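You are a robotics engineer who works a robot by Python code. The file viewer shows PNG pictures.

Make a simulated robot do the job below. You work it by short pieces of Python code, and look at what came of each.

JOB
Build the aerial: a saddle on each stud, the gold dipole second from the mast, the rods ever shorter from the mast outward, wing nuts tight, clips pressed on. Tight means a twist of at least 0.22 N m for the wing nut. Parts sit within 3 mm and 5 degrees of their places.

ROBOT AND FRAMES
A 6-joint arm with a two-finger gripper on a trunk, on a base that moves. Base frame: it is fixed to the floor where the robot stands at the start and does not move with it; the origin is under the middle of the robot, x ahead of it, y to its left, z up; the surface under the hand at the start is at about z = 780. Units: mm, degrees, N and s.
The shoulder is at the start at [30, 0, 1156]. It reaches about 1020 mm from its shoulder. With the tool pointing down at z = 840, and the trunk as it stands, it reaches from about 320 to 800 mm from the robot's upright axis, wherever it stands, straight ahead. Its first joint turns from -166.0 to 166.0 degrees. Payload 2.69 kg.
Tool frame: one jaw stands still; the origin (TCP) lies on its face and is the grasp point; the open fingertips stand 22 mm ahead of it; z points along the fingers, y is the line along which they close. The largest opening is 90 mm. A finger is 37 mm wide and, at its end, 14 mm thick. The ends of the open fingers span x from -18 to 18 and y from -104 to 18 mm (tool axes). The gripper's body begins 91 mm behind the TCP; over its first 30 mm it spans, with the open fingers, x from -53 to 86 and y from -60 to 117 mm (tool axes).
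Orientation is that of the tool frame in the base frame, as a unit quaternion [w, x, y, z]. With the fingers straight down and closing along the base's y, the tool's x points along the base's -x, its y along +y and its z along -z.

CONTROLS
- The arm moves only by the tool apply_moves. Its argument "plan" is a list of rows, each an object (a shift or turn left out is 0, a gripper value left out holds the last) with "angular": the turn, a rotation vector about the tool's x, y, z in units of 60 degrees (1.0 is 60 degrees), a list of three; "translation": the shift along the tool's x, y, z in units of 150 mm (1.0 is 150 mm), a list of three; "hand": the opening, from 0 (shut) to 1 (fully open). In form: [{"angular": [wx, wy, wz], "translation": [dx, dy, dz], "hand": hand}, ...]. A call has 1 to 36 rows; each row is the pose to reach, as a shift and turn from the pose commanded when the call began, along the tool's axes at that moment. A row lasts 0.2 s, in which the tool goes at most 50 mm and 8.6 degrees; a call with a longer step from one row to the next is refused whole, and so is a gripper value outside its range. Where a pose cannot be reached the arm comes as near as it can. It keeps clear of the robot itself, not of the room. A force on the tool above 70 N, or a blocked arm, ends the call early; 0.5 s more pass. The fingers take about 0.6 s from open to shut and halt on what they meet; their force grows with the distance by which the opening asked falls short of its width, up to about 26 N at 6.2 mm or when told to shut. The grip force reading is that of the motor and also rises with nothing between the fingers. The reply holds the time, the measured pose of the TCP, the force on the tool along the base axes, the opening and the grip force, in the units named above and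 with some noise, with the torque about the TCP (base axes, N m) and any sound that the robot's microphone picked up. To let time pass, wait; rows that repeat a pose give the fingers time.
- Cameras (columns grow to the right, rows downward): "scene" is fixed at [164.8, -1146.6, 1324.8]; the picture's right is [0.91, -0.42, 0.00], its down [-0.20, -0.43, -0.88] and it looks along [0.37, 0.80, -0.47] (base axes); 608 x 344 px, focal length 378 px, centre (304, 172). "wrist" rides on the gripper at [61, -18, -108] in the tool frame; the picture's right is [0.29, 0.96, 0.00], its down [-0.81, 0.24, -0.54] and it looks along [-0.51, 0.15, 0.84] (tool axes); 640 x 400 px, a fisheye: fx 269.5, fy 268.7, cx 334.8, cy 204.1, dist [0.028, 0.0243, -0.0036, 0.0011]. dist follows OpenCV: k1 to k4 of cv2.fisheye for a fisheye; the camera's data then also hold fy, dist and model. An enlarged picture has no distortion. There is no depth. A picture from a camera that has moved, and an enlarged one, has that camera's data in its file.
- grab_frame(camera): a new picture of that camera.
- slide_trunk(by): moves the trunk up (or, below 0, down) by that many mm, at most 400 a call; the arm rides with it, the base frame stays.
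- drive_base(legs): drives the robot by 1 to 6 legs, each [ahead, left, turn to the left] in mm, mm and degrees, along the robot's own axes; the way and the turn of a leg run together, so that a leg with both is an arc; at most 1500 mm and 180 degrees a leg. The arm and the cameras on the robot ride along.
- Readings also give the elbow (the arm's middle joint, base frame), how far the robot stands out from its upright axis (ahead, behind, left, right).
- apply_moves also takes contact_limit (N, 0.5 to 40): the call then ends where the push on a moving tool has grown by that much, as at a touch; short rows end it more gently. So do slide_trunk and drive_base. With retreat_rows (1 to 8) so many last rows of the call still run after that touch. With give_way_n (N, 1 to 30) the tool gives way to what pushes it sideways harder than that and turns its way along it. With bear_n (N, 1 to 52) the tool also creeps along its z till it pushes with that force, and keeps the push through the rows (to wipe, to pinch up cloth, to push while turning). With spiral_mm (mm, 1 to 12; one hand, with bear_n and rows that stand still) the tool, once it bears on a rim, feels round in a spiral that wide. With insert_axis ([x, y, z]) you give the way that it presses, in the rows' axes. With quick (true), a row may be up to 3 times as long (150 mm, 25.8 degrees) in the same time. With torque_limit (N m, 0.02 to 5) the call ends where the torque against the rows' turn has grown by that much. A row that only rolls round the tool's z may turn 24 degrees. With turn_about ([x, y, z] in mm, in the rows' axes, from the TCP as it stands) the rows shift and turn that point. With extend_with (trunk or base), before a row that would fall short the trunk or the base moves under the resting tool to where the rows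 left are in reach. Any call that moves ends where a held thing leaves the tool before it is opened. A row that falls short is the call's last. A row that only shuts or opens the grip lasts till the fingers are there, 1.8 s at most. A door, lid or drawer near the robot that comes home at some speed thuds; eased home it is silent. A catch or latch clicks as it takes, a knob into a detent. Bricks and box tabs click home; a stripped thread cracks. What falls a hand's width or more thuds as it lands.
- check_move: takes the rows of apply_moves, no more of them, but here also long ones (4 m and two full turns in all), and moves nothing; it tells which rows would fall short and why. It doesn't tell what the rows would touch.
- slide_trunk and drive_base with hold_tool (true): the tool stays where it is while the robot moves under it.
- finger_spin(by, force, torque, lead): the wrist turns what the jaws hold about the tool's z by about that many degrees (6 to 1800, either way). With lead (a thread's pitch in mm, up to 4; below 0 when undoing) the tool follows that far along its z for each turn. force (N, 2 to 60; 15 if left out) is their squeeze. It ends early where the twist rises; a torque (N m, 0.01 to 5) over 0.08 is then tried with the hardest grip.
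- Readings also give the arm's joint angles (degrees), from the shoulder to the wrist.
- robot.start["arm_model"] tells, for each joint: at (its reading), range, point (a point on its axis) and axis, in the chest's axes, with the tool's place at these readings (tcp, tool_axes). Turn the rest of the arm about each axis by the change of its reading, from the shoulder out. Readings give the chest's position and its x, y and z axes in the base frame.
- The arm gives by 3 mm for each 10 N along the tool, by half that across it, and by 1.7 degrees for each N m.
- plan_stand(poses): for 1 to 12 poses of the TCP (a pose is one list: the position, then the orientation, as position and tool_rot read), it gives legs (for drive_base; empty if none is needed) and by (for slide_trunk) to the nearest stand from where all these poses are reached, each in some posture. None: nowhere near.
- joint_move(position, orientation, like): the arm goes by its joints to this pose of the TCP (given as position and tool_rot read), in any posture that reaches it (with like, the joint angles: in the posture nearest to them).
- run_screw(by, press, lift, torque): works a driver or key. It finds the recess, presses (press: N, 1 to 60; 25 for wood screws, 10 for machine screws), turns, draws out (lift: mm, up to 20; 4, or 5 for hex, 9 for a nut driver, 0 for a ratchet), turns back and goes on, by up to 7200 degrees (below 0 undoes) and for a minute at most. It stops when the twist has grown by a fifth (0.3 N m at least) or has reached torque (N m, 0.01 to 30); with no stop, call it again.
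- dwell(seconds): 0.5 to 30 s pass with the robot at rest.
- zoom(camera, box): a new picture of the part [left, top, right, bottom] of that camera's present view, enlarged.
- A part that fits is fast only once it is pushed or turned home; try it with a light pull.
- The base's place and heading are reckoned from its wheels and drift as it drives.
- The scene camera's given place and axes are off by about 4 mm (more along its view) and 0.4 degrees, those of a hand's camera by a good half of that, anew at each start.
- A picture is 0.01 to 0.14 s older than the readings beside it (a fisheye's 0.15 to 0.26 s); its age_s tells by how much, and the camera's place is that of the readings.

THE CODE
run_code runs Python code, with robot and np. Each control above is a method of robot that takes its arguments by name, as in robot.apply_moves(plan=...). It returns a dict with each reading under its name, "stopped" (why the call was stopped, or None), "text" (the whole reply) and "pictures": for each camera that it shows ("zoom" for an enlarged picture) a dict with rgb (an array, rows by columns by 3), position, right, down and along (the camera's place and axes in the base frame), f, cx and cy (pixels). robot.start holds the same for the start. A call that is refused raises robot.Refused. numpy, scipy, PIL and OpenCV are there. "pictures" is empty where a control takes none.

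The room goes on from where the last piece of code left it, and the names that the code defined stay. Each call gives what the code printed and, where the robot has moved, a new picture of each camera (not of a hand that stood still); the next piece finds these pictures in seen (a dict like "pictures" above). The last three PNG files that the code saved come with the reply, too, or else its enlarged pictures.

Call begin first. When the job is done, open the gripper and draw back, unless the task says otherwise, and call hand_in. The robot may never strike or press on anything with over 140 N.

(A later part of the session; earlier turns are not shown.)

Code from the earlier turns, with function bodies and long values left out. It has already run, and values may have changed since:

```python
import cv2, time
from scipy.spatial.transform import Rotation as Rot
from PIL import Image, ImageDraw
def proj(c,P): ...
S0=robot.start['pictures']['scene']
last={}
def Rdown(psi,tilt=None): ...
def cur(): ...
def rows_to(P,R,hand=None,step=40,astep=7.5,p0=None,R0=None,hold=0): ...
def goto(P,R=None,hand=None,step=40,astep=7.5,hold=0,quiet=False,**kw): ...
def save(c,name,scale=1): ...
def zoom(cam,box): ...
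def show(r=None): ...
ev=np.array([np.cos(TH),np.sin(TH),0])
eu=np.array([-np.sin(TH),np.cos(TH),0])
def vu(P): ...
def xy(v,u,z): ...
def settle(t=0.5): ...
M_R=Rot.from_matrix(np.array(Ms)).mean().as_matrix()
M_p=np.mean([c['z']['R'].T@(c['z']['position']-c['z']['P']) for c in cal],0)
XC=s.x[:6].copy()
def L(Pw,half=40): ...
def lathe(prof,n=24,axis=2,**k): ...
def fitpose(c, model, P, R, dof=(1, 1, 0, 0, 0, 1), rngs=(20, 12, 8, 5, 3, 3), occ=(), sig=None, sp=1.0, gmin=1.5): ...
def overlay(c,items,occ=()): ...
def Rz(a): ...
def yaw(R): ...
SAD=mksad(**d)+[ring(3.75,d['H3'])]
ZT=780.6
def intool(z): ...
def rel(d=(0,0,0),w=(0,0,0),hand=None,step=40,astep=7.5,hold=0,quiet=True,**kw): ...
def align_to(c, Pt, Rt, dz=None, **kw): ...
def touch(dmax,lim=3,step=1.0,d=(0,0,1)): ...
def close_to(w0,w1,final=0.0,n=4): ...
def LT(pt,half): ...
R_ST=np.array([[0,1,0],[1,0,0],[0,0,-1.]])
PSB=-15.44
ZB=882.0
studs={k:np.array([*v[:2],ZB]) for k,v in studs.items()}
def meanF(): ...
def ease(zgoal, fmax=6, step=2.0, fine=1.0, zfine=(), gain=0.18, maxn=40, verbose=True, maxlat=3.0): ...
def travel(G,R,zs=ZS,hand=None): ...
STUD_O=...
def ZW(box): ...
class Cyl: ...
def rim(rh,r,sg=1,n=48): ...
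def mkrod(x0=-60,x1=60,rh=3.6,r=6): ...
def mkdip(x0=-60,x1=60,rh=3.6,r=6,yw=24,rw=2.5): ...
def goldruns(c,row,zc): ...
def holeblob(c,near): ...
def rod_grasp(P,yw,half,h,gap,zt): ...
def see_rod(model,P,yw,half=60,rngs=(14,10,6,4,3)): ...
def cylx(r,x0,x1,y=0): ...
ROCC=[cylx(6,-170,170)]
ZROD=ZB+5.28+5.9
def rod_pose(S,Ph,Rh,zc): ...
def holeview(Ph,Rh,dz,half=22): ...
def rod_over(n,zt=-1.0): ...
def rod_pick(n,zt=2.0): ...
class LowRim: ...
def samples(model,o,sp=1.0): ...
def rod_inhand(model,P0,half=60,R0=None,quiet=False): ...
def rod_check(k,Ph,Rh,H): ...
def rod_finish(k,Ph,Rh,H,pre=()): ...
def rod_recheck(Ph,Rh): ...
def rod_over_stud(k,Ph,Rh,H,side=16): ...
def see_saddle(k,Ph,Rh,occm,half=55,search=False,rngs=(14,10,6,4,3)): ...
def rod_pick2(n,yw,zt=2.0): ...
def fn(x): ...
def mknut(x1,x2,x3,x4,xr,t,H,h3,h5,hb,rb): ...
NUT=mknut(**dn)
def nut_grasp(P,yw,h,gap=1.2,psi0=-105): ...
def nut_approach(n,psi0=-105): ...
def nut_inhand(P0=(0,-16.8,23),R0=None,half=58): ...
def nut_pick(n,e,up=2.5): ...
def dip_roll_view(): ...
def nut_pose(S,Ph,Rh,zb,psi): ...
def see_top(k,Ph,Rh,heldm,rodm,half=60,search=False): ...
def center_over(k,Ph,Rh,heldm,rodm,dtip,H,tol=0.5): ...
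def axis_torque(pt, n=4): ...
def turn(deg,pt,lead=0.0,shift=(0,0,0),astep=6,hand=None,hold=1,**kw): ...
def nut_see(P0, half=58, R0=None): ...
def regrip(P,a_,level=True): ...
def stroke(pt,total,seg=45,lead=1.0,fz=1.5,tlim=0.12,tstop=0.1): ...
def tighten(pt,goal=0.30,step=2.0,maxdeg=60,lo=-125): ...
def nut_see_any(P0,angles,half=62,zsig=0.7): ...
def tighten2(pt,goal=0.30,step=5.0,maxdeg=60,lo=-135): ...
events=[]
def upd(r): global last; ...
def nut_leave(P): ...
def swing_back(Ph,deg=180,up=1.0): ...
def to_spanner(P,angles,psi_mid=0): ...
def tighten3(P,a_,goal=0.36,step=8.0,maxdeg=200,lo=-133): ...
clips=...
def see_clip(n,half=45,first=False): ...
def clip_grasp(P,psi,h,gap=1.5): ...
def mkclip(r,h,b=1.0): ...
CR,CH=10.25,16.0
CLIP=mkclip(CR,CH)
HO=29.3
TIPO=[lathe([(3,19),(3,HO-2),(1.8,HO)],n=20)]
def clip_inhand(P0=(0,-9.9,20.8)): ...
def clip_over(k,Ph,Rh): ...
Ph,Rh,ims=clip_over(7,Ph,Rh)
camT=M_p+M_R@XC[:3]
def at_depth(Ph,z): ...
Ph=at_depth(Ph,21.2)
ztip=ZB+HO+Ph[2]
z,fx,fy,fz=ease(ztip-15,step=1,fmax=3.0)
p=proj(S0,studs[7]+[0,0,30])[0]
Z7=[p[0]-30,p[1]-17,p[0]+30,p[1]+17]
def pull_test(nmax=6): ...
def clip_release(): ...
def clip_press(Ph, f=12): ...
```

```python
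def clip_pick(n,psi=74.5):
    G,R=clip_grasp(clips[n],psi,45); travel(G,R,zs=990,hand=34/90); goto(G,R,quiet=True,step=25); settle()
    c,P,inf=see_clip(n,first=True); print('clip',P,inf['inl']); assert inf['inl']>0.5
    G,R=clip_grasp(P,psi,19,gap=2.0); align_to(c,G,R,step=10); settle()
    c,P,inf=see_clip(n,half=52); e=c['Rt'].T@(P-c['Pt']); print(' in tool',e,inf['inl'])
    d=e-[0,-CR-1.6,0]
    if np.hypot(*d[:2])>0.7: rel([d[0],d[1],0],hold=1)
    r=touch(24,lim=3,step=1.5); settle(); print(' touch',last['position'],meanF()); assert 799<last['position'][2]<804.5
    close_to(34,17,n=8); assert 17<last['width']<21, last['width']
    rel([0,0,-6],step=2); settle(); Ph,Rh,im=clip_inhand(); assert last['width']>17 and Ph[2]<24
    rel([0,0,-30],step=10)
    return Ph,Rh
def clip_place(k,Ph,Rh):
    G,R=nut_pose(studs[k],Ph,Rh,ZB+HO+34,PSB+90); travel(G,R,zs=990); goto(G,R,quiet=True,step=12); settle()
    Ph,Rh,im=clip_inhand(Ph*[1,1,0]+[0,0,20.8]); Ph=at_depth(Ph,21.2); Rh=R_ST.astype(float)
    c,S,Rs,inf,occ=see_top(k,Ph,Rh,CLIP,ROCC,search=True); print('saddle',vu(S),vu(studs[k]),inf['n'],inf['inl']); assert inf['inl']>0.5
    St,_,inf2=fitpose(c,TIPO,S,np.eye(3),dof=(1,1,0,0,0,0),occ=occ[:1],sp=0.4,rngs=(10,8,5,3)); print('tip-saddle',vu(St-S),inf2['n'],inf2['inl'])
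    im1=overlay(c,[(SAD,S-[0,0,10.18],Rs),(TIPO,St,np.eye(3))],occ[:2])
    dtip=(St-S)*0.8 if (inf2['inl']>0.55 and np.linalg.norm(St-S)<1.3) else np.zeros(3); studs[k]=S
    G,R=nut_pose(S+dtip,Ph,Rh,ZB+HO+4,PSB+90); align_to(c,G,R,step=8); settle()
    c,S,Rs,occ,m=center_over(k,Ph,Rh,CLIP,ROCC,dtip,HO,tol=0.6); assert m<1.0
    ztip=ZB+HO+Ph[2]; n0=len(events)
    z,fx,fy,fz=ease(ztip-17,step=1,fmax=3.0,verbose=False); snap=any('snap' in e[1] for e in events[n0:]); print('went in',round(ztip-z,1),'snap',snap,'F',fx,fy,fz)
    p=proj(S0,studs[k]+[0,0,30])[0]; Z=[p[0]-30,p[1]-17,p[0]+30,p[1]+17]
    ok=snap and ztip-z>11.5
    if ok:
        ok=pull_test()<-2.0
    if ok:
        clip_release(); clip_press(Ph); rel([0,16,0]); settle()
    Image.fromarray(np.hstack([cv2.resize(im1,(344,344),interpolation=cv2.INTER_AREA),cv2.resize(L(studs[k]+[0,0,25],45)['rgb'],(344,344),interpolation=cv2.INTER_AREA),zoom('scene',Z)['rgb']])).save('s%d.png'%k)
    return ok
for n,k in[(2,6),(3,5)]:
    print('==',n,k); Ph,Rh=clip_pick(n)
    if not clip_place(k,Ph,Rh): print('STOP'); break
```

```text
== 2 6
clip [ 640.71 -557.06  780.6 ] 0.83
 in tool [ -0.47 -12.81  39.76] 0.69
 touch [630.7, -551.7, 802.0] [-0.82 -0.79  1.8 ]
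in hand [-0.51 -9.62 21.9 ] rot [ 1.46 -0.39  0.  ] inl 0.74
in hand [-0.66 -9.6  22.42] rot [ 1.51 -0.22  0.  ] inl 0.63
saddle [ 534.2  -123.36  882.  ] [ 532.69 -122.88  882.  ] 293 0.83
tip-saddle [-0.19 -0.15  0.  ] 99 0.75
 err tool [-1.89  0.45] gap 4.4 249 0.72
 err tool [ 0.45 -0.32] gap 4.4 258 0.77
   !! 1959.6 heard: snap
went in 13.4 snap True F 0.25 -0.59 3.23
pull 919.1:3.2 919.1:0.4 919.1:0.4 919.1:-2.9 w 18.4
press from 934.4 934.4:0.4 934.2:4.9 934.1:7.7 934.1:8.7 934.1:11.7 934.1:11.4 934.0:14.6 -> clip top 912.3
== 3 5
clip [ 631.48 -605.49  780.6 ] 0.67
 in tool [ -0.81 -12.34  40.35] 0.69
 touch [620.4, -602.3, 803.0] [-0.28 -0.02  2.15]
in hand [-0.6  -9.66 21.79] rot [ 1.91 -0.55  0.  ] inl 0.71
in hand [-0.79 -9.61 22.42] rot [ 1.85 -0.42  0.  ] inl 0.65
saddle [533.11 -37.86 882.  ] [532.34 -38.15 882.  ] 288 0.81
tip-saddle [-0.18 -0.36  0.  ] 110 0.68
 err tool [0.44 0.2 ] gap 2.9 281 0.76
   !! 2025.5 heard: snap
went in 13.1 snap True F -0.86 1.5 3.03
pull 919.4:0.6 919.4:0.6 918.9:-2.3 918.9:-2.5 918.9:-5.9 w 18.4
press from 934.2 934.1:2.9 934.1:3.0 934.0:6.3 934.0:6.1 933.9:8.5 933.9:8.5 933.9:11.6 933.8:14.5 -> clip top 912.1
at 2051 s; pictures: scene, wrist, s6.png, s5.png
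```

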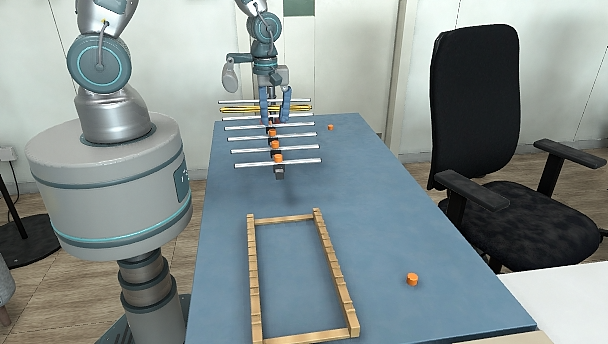

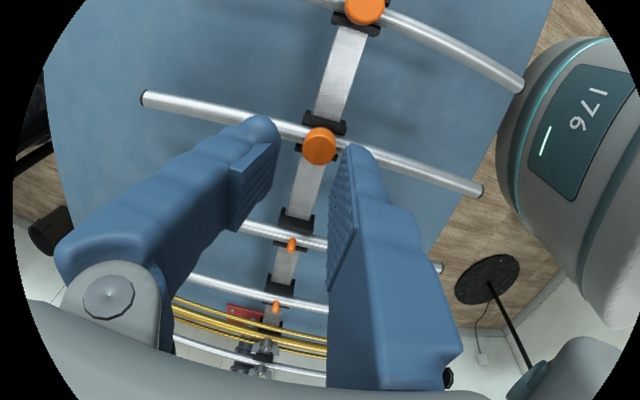

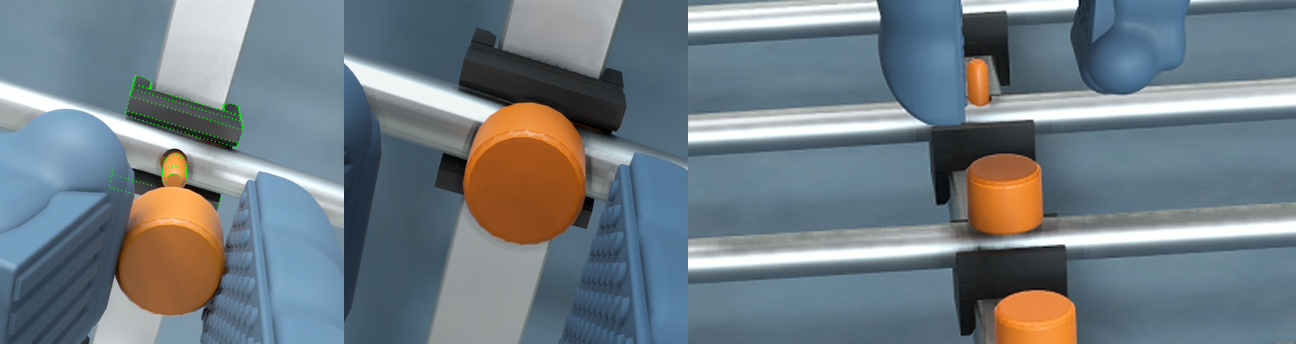

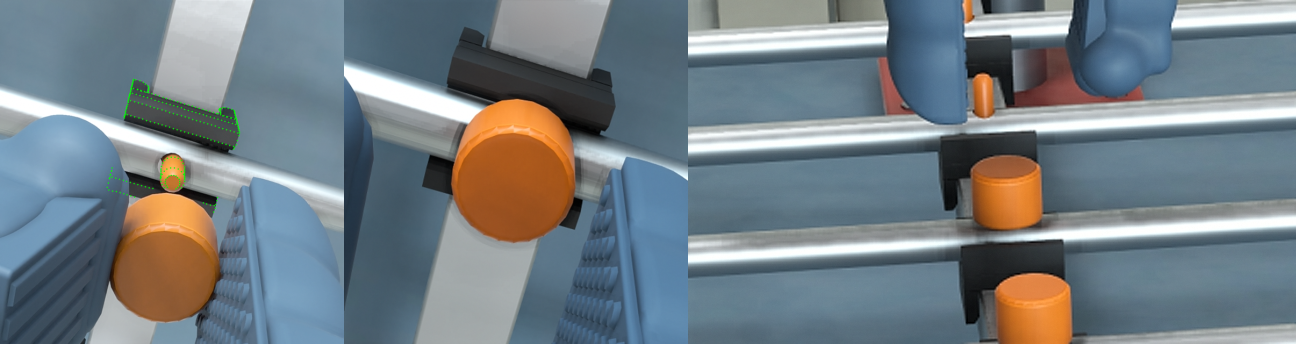

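```python
clips[4]=np.array([586,-729,ZT])
G,R=clip_grasp(clips[4],74.5,0); print(robot.check_move(plan=rows_to(G,R))['text'])
Ph,Rh=clip_pick(4); ok=clip_place(4,Ph,Rh)
if ok:
    travel(xy(700,150,990),Rdown(-15),zs=990,hand=34/90)
    G,R=clip_grasp(clips[5],-105.4,0); print(robot.check_move(plan=rows_to(G,R))['text'])
    G,R=clip_grasp(clips[5],-105.4,110); travel(G,R,zs=990); goto(G,R,quiet=True,step=20); settle()
    c,P,inf=see_clip(5,first=True); print(vu(P),inf['inl'])
```

```text
every row is in reach
clip [ 585.28 -727.76  780.6 ] 0.72
 in tool [ -0.48 -11.31  41.69] 0.78
 touch [573.7, -725.1, 802.0] [0.17 0.18 0.07]
in hand [-0.46 -9.17 23.37] rot [ 0.52 -0.45  0.  ] inl 0.63
in hand [-0.16 -9.26 22.56] rot [ 0.41 -0.57  0.  ] inl 0.64
saddle [533.67  47.1  882.  ] [531.73  48.05 882.  ] 275 0.85
tip-saddle [-0.23 -0.1   0.  ] 118 0.61
 err tool [0.93 0.04] gap 4.2 253 0.84
 err tool [-0.29 -0.19] gap 4.6 256 0.76
   !! 2100.6 heard: snap
went in 11.5 snap True F -1.19 0.91 4.88
at 2101 s; pictures: scene, wrist, s4.png
```

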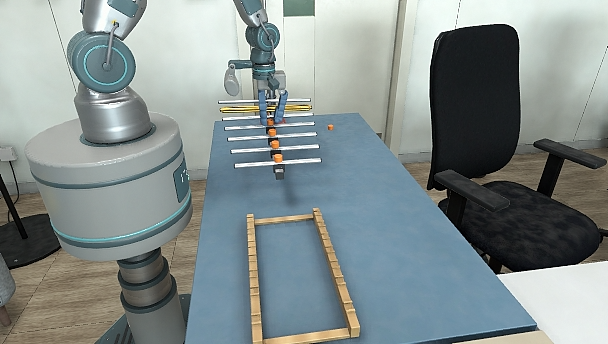

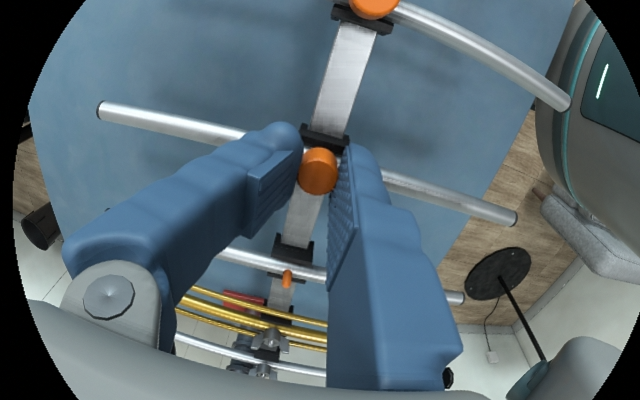

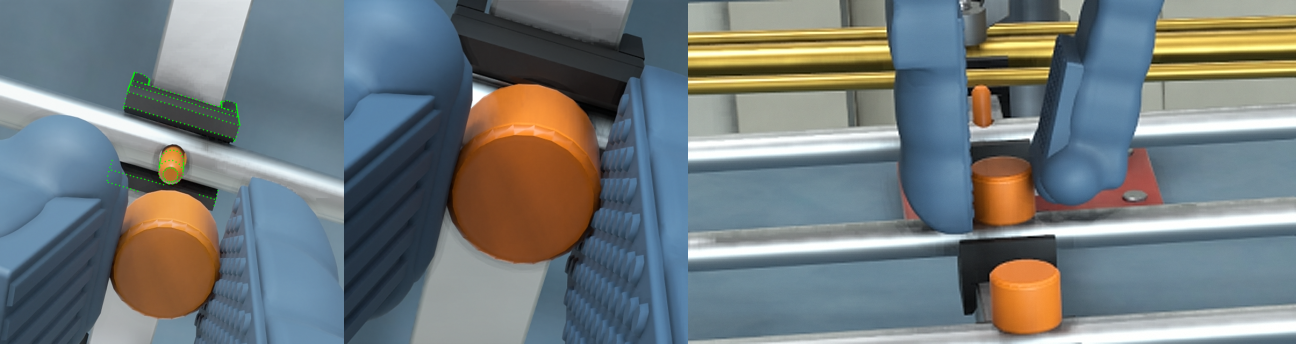

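```python
fz=pull_test(7); assert fz<-2
Ph=np.array([0.4,-9.3,21.2])
clip_release(); clip_press(Ph); rel([0,16,0]); settle()
p=proj(S0,studs[4]+[0,0,30])[0]; save(zoom('scene',[p[0]-30,p[1]-17,p[0]+30,p[1]+17]),'s4.png')
travel(xy(700,150,990),Rdown(-15),zs=990,hand=34/90)
G,R=clip_grasp(clips[5],-105.4,0); print(robot.check_move(plan=rows_to(G,R))['text'])
G,R=clip_grasp(clips[5],-105.4,110); travel(G,R,zs=990); goto(G,R,quiet=True,step=20); settle()
c,P,inf=see_clip(5,first=True); print(vu(P),inf['inl'])
```

```text
pull 921.0:3.7 921.0:1.0 921.0:-2.4 921.0:-2.6 w 18.1
press from 934.9 934.9:1.0 934.7:3.6 934.6:6.8 934.6:9.7 934.5:11.9 934.5:14.2 -> clip top 912.8
every row is in reach
[773.65 262.49 780.6 ] 0.56
at 2130 s; pictures: scene, wrist, s4.png
```

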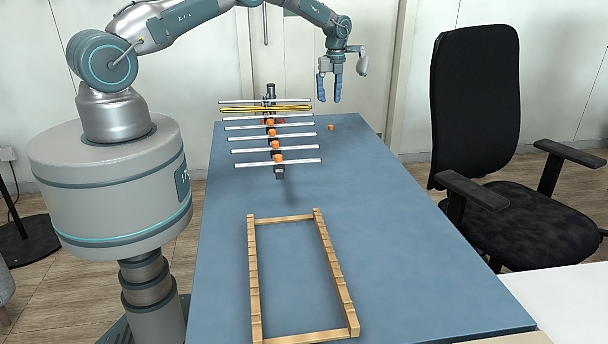

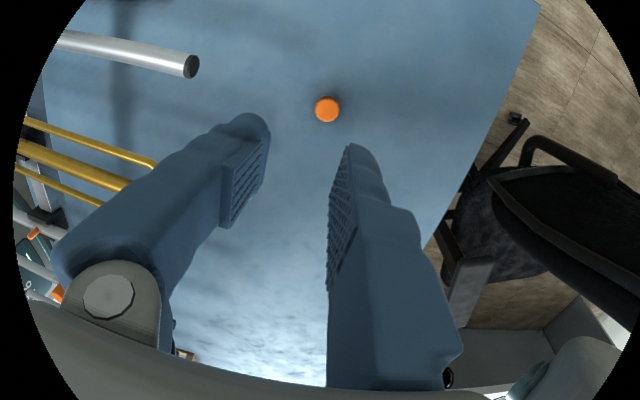

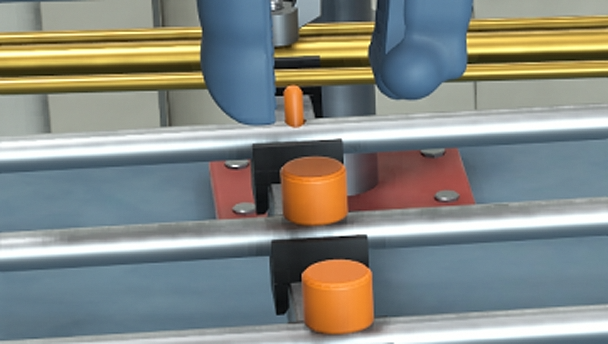

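```python
def clip_pick2(n,psi):
    G,R=clip_grasp(clips[n],psi,45); r=goto(G,R,quiet=True,step=5,contact_limit=5); assert not r['stopped']; settle()
    c,P,inf=see_clip(n,first=True); print('clip',P,inf['inl']); assert inf['inl']>0.5
    G,R=clip_grasp(P,psi,19,gap=2.0); r=align_to(c,G,R,step=4,contact_limit=5); assert not r['stopped']; settle()
    c,P,inf=see_clip(n,half=52); e=c['Rt'].T@(P-c['Pt']); print(' in tool',e,inf['inl'])
    d=e-[0,-CR-1.6,0]
    if np.hypot(*d[:2])>0.7: rel([d[0],d[1],0],hold=1)
    r=touch(24,lim=3,step=1.5); settle(); print(' touch',last['position'],meanF()); assert 799<last['position'][2]<804.5
    if meanF()[2]<0.8: rel([0,0,0.6],hold=4); print(meanF())
    close_to(34,17,n=8); assert 17<last['width']<21, last['width']
    rel([0,0,-6],step=2); settle(); Ph,Rh,im=clip_inhand(); assert last['width']>17 and Ph[2]<24
    r=rel([0,0,-110],step=6,contact_limit=5); assert not r['stopped']
    return Ph,Rh
Ph,Rh=clip_pick2(5,-105.4)
travel(xy(700,150,990),Rdown(-15),zs=990)
ok=clip_place(3,Ph,Rh); print(ok)
```

```text
clip [815.    41.51 780.6 ] 0.62
 in tool [ -0.18 -13.71  41.79] 0.78
 touch [825.0, 40.3, 802.3] [ 0.33 -0.12  0.13]
[ 0.07 -0.34  1.06]
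in hand [-0.57 -9.44 22.03] rot [ 0.21 -0.74  0.  ] inl 0.75
in hand [-0.82 -9.41 22.87] rot [ 0.36 -0.41  0.  ] inl 0.67
saddle [532.65 131.61 882.  ] [530.95 132.71 882.  ] 266 0.84
tip-saddle [ 0.08 -0.37  0.  ] 103 0.72
 err tool [ 0.31 -0.34] gap 3.8 281 0.68
   !! 2179.0 heard: snap
went in 13.8 snap True F 0.89 -1.24 3.51
pull 918.7:3.9 918.7:1.4 918.7:-1.8 918.7:-2.1 918.8:-5.3 w 19.0
press from 934.6 934.7:1.4 934.6:3.9 934.6:4.0 934.4:8.9 934.4:9.3 934.4:11.7 934.3:14.6 -> clip top 912.6
True
at 2205 s; pictures: scene, wrist, s3.png
```

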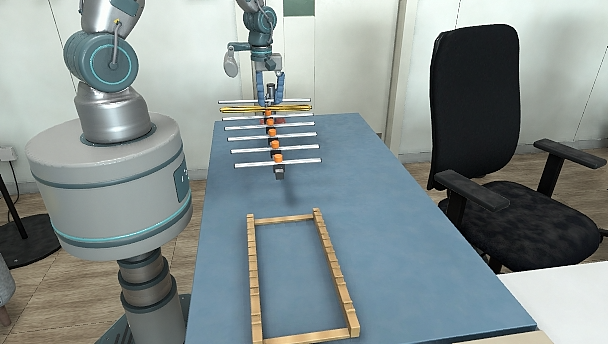

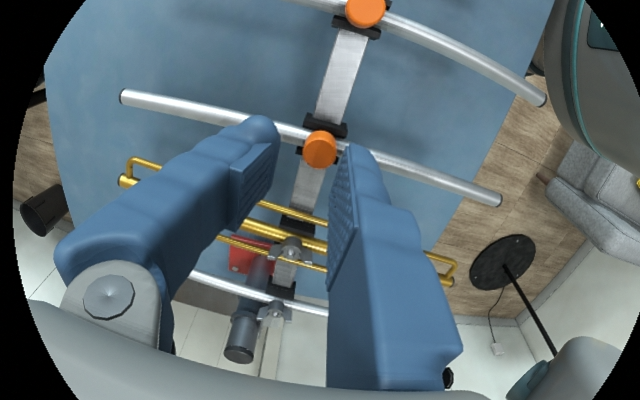

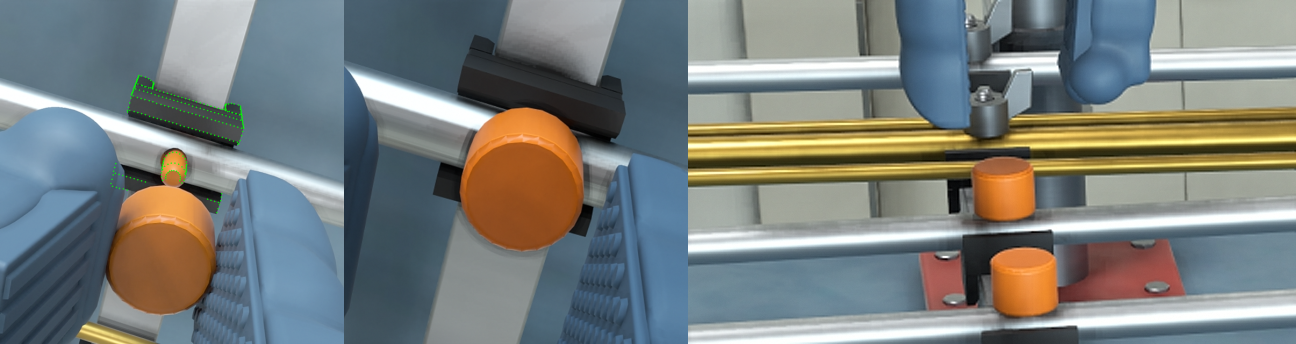

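```python
goto(cur()[0]*[1,1,0]+[0,0,1000],quiet=True); rel(hand=1.0,hold=3)
LONG=[Cyl(6,-75,-18),Cyl(6,18,75)]; ims=[]
for k in range(1,8):
    R=Rdown(PSB); goto(studs[k]*[1,1,0]+[0,0,1000]-R@np.array([20,-35,0]),R,quiet=True); settle()
    c=L(studs[k]+[0,0,12],85); best=None
    for du in(-3,-1.5,0,1.5,3):
        P,Rr,inf=fitpose(c,LONG,np.array([*studs[k][:2],ZROD-1])+eu*du,Rz(PSB),dof=(0,1,0,0,0,1),rngs=(8,6,4,3))
        if best is None or inf['inl']>best[2]['inl']: best=(P,Rr,inf)
    P,Rr,inf=best; s_='%d rod yaw off %.1f (q %.2f)'%(k,yaw(Rr)-PSB,inf['inl'])
    if k<3:
        c2=L(studs[k]+[0,0,25],32); bb=max([fitpose(c2,NUT,np.array([*studs[k][:2],897.7])+xy(a,b,0),Rz(-5),rngs=(16,10,6,4,3)) for a in(-2,0,2) for b in(-2,0,2)],key=lambda t:t[2]['inl']); s_+=' nut az %.1f (q %.2f)'%(yaw(bb[1]),bb[2]['inl'])
    print(s_); ims.append(cv2.resize(c['rgb'],(330,330),interpolation=cv2.INTER_AREA))
ims.append(np.zeros_like(ims[0])); Image.fromarray(np.vstack([np.hstack(ims[:4]),np.hstack(ims[4:])])).save('a.png')
goto(xy(500,-430,1130),Rdown(PSB),hand=1.0); settle()
zF=zoom('scene',[205,80,335,185]); save(zF,'b.png',2)
dip_roll_view(); import os; os.replace('a.png','c.png')
Image.fromarray(np.vstack([np.hstack(ims[:4]),np.hstack(ims[4:])])).save('a.png')
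print(events)
```

```text
1 rod yaw off 0.1 (q 0.30) nut az -3.6 (q 0.59)
2 rod yaw off -3.0 (q 0.50) nut az -8.1 (q 0.56)
3 rod yaw off -0.8 (q 0.60)
4 rod yaw off -0.5 (q 0.52)
5 rod yaw off -0.7 (q 0.69)
6 rod yaw off -1.3 (q 0.82)
7 rod yaw off -1.0 (q 0.57)
t 2223.6 pos [361.3, -548.0, 1132.8] psi -15.51 z [-4.  1.] F [-0.4, 0.3, -0.4] M [0.02, 0.04, 0.01] w 89.8 gf 0.0 stop None
-24.45 [607.28 392.17]
0 [607.61 344.69]
24.45 [607.92 298.73]
[(1893.7, 'heard: snap'), (1959.6, 'heard: snap'), (2025.5, 'heard: snap'), (2100.6, 'heard: snap'), (2179.0, 'heard: snap')]
at 2224 s; pictures: scene, wrist, b.png, c.png, a.png
```

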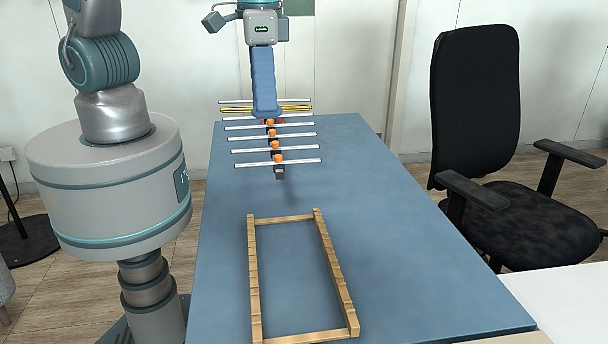

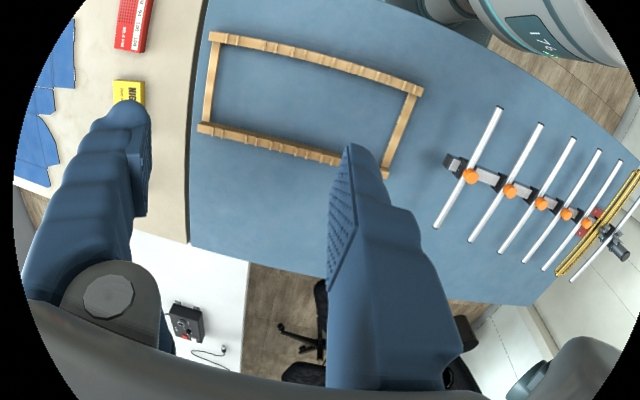

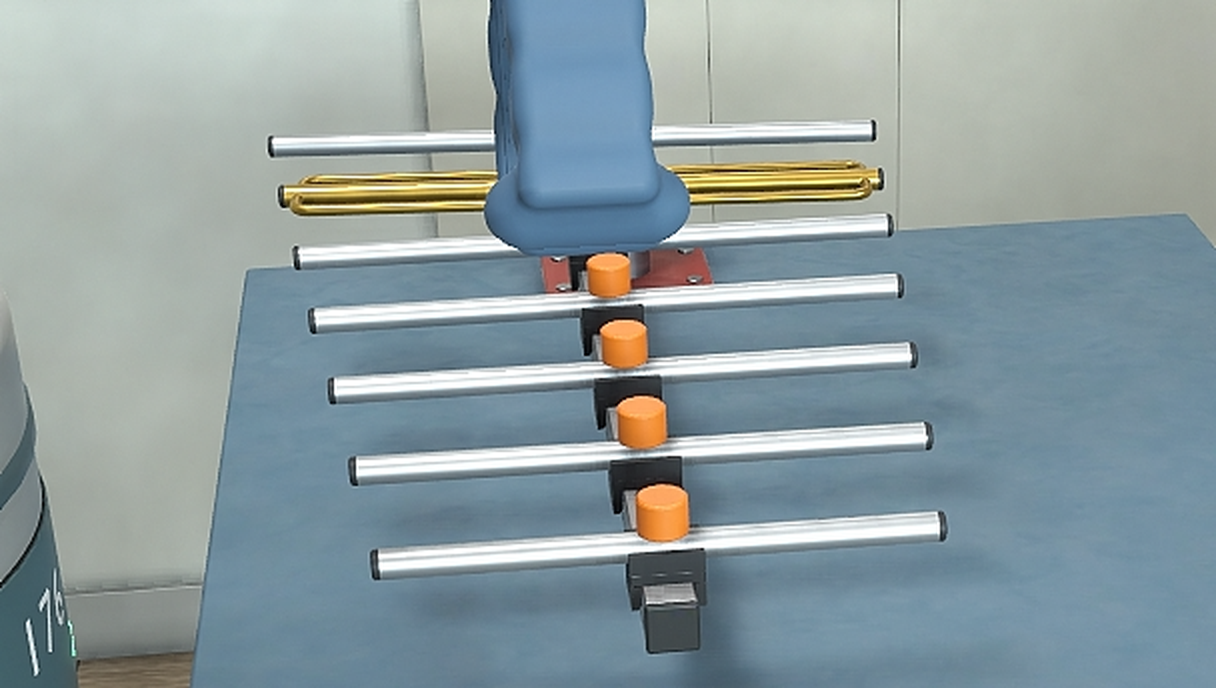

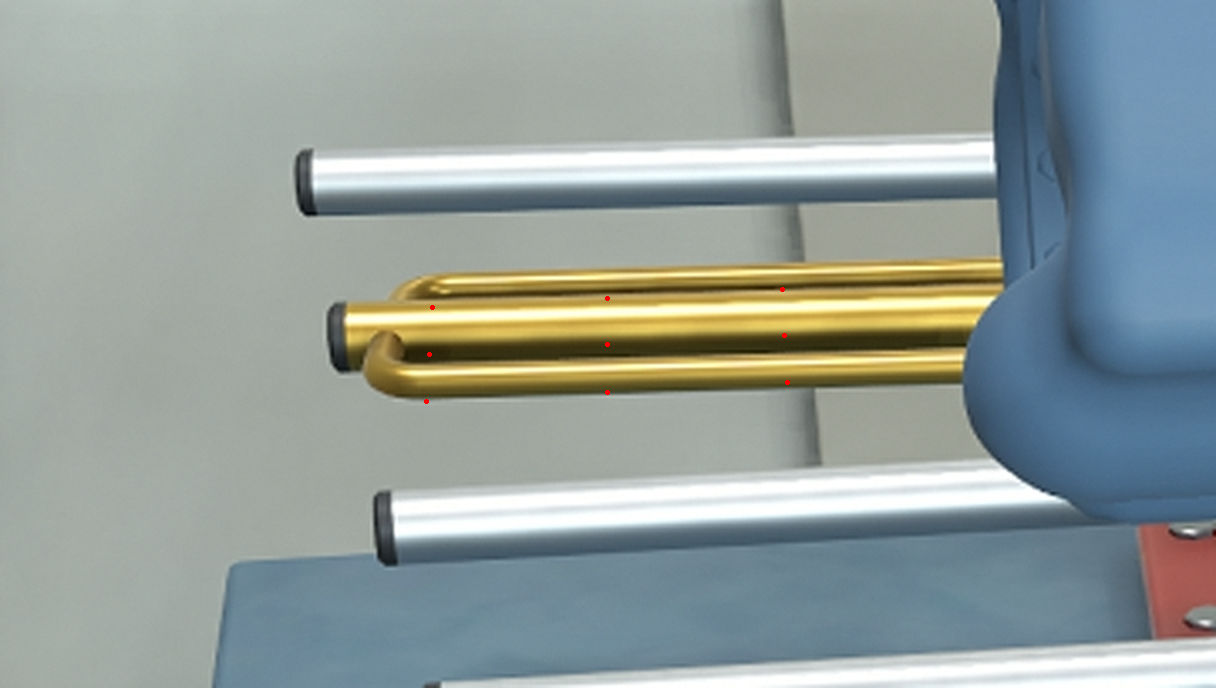

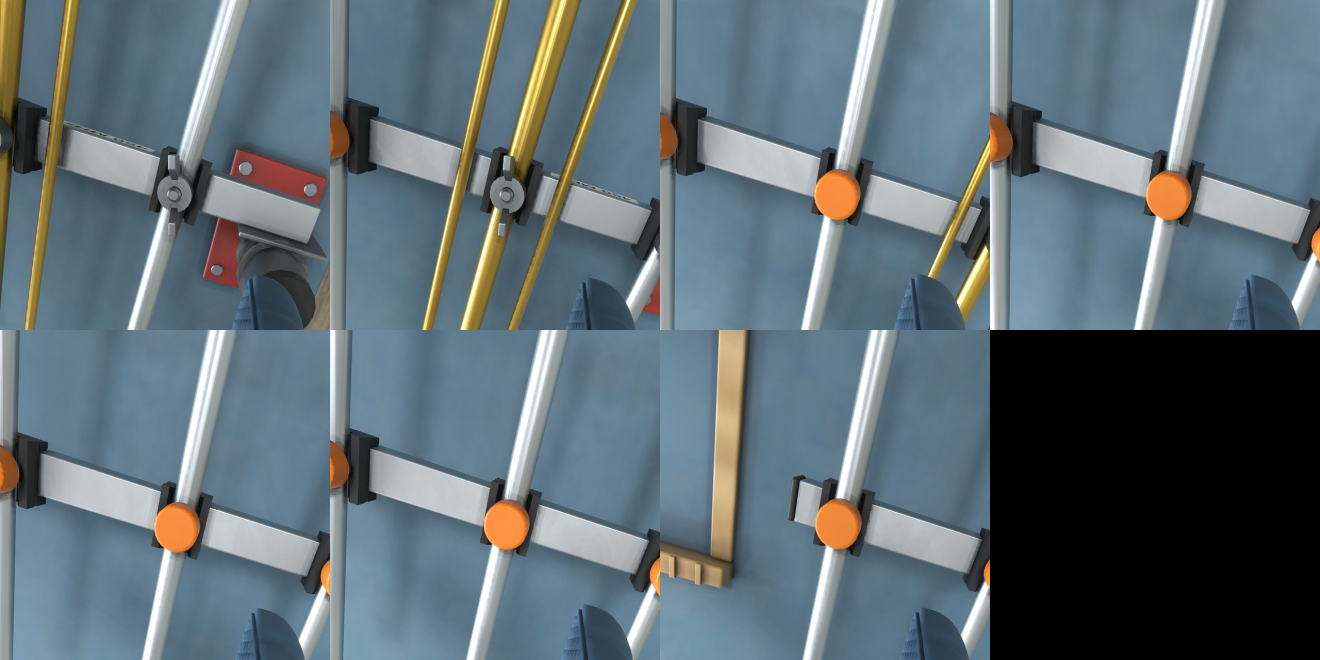

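```python
LONG=[Cyl(5.95,-150,-20),Cyl(5.95,20,150)]
yy=np.r_[np.arange(-150,-100,1.5),np.arange(-70,-32,1.5),np.arange(32,70,1.5)]
BOOML=[(np.array([(sx,y,-0.4) for sx in(-9.9,9.9) for y in yy]),np.array([(0,1,0.) for sx in(-10,10) for y in yy]))]
def measure_yaw(k,psi,off,zt=1010,half=100):
    R=Rdown(psi); G=studs[k]*[1,1,0]+[0,0,zt]-R@np.array([*off,0.]); travel(G,R,zs=zt); goto(G,R,quiet=True); settle()
    c=L(studs[k]+[0,0,10],half); cand=[]
    for a0 in np.arange(-7,3.1,1.0):
        for du in(-2,0,2):
            P,Rr,inf=fitpose(c,LONG,np.array([*studs[k][:2],ZROD-1.2])+eu*du,Rz(PSB+a0),dof=(0,1,0,0,0,1),rngs=(6,4,3),sp=1.5); cand.append((inf['inl'],P,Rr))
    q,P,Rr=max(cand,key=lambda t:t[0])
    bb=max([fitpose(c,BOOML,studs[k]+ev*dv,Rz(PSB),dof=(1,0,0,0,0,1),rngs=(6,4,3)) for dv in(-2,0,2)],key=lambda t:t[2]['inl'])
    c2=L(studs[k]+[0,0,5],32); occ=[(ROCC,P,Rr),(NUT,np.array([*P[:2],897.7]),Rz(-5))]
    ss=max([fitpose(c2,SAD,np.array([*P[:2],ZB-10.18])+xy(a,b,0),Rz(PSB-1.5),occ=occ,rngs=(14,10,6,4,3)) for a in(-1.5,0,1.5) for b in(-1,0,1)],key=lambda t:t[2]['inl'])
    print(k,'psi',psi,'rod-boom %.2f (q %.2f)'%(yaw(Rr)-yaw(bb[1]),q),'boom %.2f (q %.2f)'%(yaw(bb[1]),bb[2]['inl']),'saddle-boom %.2f (q %.2f)'%(yaw(ss[1])-yaw(bb[1]),ss[2]['inl']))
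    return overlay(c,[(LONG,P,Rr),(BOOML,bb[0],bb[1])]),overlay(c2,[(SAD,ss[0],ss[1])],occ)
o=[measure_yaw(2,PSB,(35,-20)),measure_yaw(1,PSB,(35,-20)),measure_yaw(1,PSB+80,(35,-20)),measure_yaw(2,PSB+80,(35,-20))]
Image.fromarray(np.hstack([o[1][0],o[0][0]])).save('a.png'); Image.fromarray(np.hstack([o[1][1],o[0][1]])).save('b.png')
```

```text
2 psi -15.44 rod-boom -4.82 (q 0.66) boom -15.38 (q 0.98) saddle-boom -2.82 (q 0.62)
1 psi -15.44 rod-boom -5.30 (q 0.82) boom -14.91 (q 0.77) saddle-boom -3.37 (q 0.60)
1 psi 64.56 rod-boom -5.17 (q 0.52) boom -15.21 (q 0.73) saddle-boom -2.36 (q 0.47)
2 psi 64.56 rod-boom -4.86 (q 0.86) boom -15.32 (q 0.96) saddle-boom -2.79 (q 0.48)
at 2238 s; pictures: scene, wrist, a.png, b.png
```

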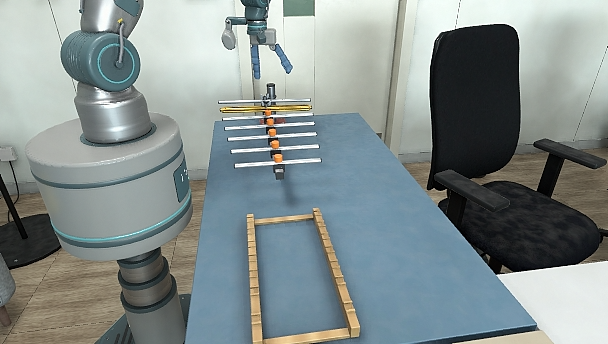

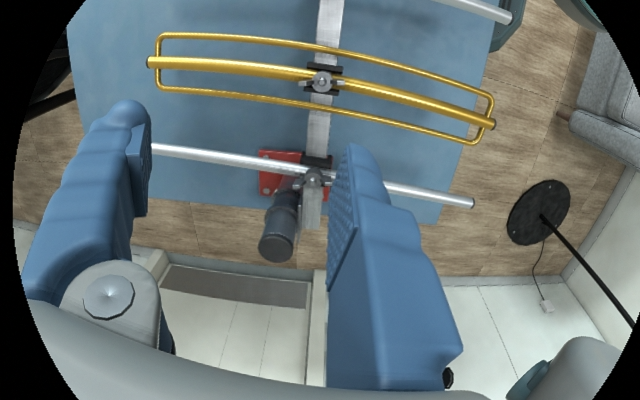

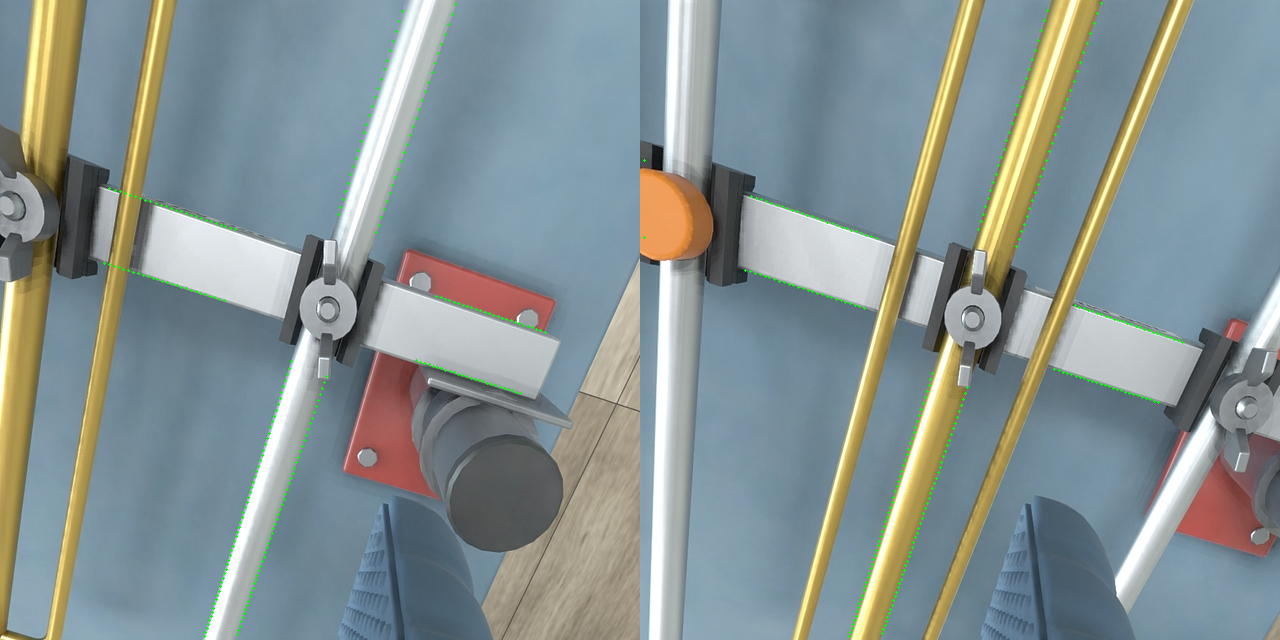

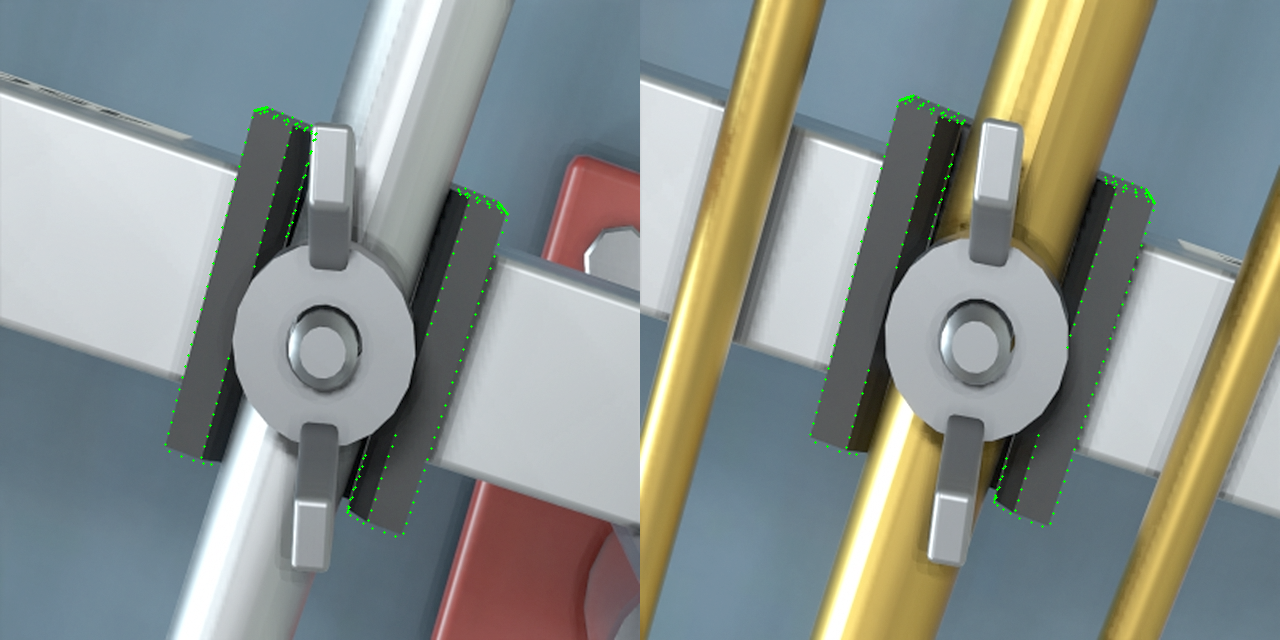

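```python
def nudge(k,half,arm,deg,fmax=5.0):
    R=Rdown(PSB); Rb=Rz(PSB); lever=arm+16; need=lever*np.tan(np.radians(deg))
    G=studs[k]*[1,1,0]+Rb@[-arm,half+need+6,0]+[0,0,908.5]
    travel(G,R,zs=1000,hand=2/90); goto(G+[0,0,25],R,quiet=True,step=20)
    r=goto(G,R,quiet=True,step=3,contact_limit=3); assert not r['stopped']; settle()
    p=proj(S0,G-[0,0,15])[0]; Z=[p[0]-35,p[1]-20,p[0]+35,p[1]+20]; imA=zoom('scene',Z)['rgb']
    out=[]; y=0; y0=None
    while y<need+10:
        rel([0,-1,0],hold=4); y+=1; f=(cur()[1].T@meanF())[1]; out.append('%d:%.1f'%(y,f))
        if y0 is None and f>0.6: y0=y-0.7
        if f>fmax or (y0 is not None and y-y0>=need-0.5): break
        if y0 is None and y>=need+5.5: break
    print('need',round(need,1),' '.join(out))
    imB=zoom('scene',Z)['rgb']; rel([0,6,0],step=3); rel([0,0,-30],step=10)
    Image.fromarray(np.hstack([imA,imB])).save('a.png')
nudge(2,27.3,115,4.85)
rel(hand=1.0,hold=1) if cur()[0][2]>990 else None
travel(cur()[0],cur()[1],zs=1010,hand=1.0)
o=measure_yaw(2,PSB,(35,-20)); Image.fromarray(np.hstack(o)).save('b.png')
```

```text
need 11.1 1:-0.1 2:0.2 3:-0.2 4:-0.0 5:0.1 6:-0.2 7:-0.1 8:0.0 9:-0.0 10:-0.0 11:0.3 12:0.2 13:0.3 14:0.0 15:0.1 16:0.4 17:0.0
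2 psi -15.44 rod-boom 0.01 (q 0.66) boom -15.29 (q 0.87) saddle-boom 0.08 (q 0.65)
at 2269 s; pictures: scene, wrist, a.png, b.png
```

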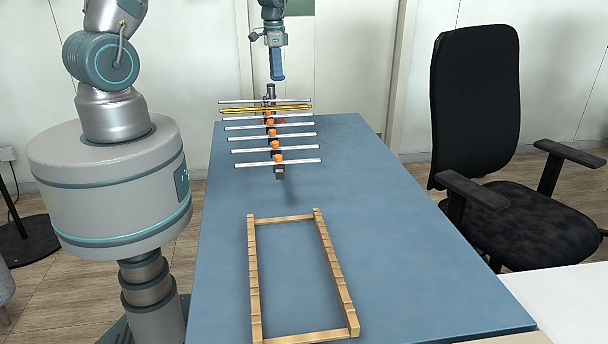

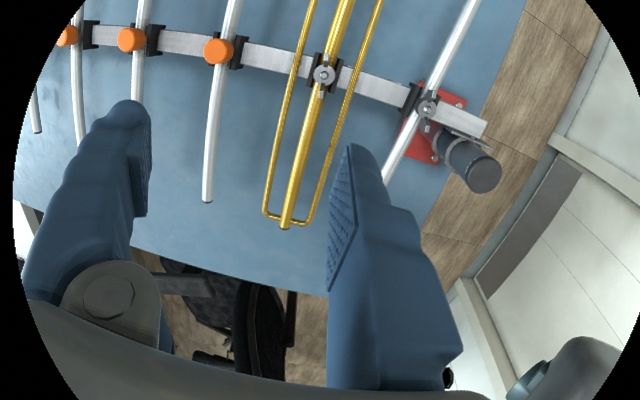

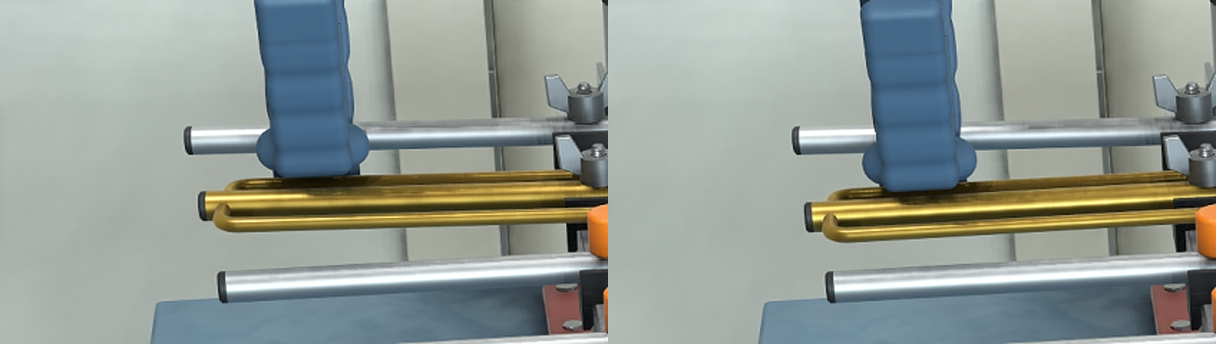

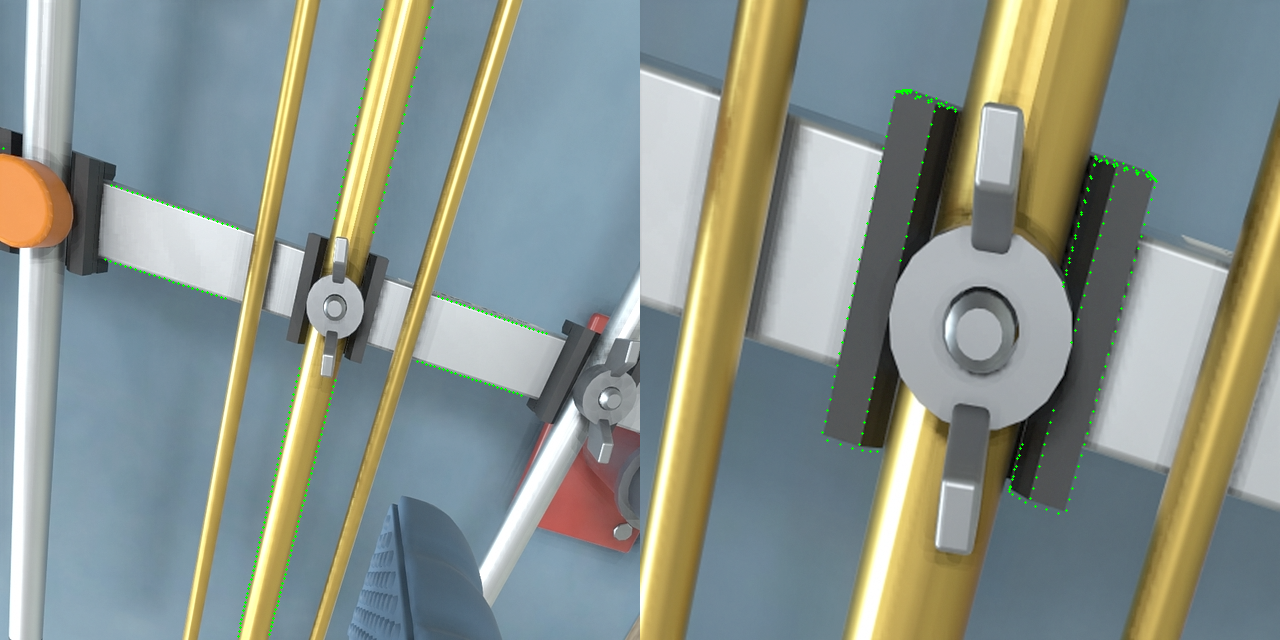

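```python
nudge(1,6,125,4.95)
travel(cur()[0],cur()[1],zs=1010,hand=1.0)
ims=[]
for k in range(1,8):
    o=measure_yaw(k,PSB,(35,-20)); ims.append(cv2.resize(o[1],(330,330),interpolation=cv2.INTER_AREA))
    if k<3:
        c2=L(studs[k]+[0,0,25],32); bb=max([fitpose(c2,NUT,np.array([*studs[k][:2],897.7])+xy(a,b,0),Rz(-5),rngs=(16,10,6,4,3)) for a in(-2,0,2) for b in(-2,0,2)],key=lambda t:t[2]['inl']); print('   nut az %.1f (q %.2f)'%(yaw(bb[1]),bb[2]['inl']))
ims.append(np.zeros_like(ims[0])); Image.fromarray(np.vstack([np.hstack(ims[:4]),np.hstack(ims[4:])])).save('a.png')
goto(xy(560,-250,1120),Rdown(PSB),quiet=True); goto(xy(700,-420,1130),Rdown(PSB),hand=1.0); settle()
zF=zoom('scene',[205,80,335,185]); save(zF,'b.png',2); print(events)
```

```text
need 12.2 1:-0.0 2:0.0 3:-0.1 4:-0.0 5:0.3 6:0.3 7:0.0 8:0.0 9:0.1 10:0.1 11:0.2 12:0.3 13:-0.0 14:0.4 15:0.2 16:-0.0 17:0.5 18:0.6
1 psi -15.44 rod-boom 1.33 (q 0.82) boom -15.50 (q 0.70) saddle-boom 0.82 (q 0.57)
   nut az -1.8 (q 0.66)
2 psi -15.44 rod-boom 0.43 (q 0.69) boom -15.41 (q 0.79) saddle-boom -0.05 (q 0.57)
   nut az -7.0 (q 0.57)
3 psi -15.44 rod-boom -0.40 (q 0.78) boom -15.35 (q 0.85) saddle-boom 0.00 (q 0.71)
4 psi -15.44 rod-boom -0.66 (q 0.64) boom -15.42 (q 0.85) saddle-boom -0.41 (q 0.51)
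5 psi -15.44 rod-boom -0.90 (q 0.76) boom -15.36 (q 0.99) saddle-boom -0.32 (q 0.71)
6 psi -15.44 rod-boom -1.53 (q 0.71) boom -15.35 (q 0.77) saddle-boom -0.30 (q 0.64)
7 psi -15.44 rod-boom -1.09 (q 0.53) boom -15.45 (q 0.52) saddle-boom 0.03 (q 0.67)
t 2317.2 pos [559.1, -592.9, 1127.6] psi -15.29 z [0. 2.] F [0.5, -0.6, -0.3] M [-0.01, -0.02, 0.03] w 89.8 gf 0.1 stop None
[(1893.7, 'heard: snap'), (1959.6, 'heard: snap'), (2025.5, 'heard: snap'), (2100.6, 'heard: snap'), (2179.0, 'heard: snap')]
at 2318 s; pictures: scene, wrist, a.png, b.png
```

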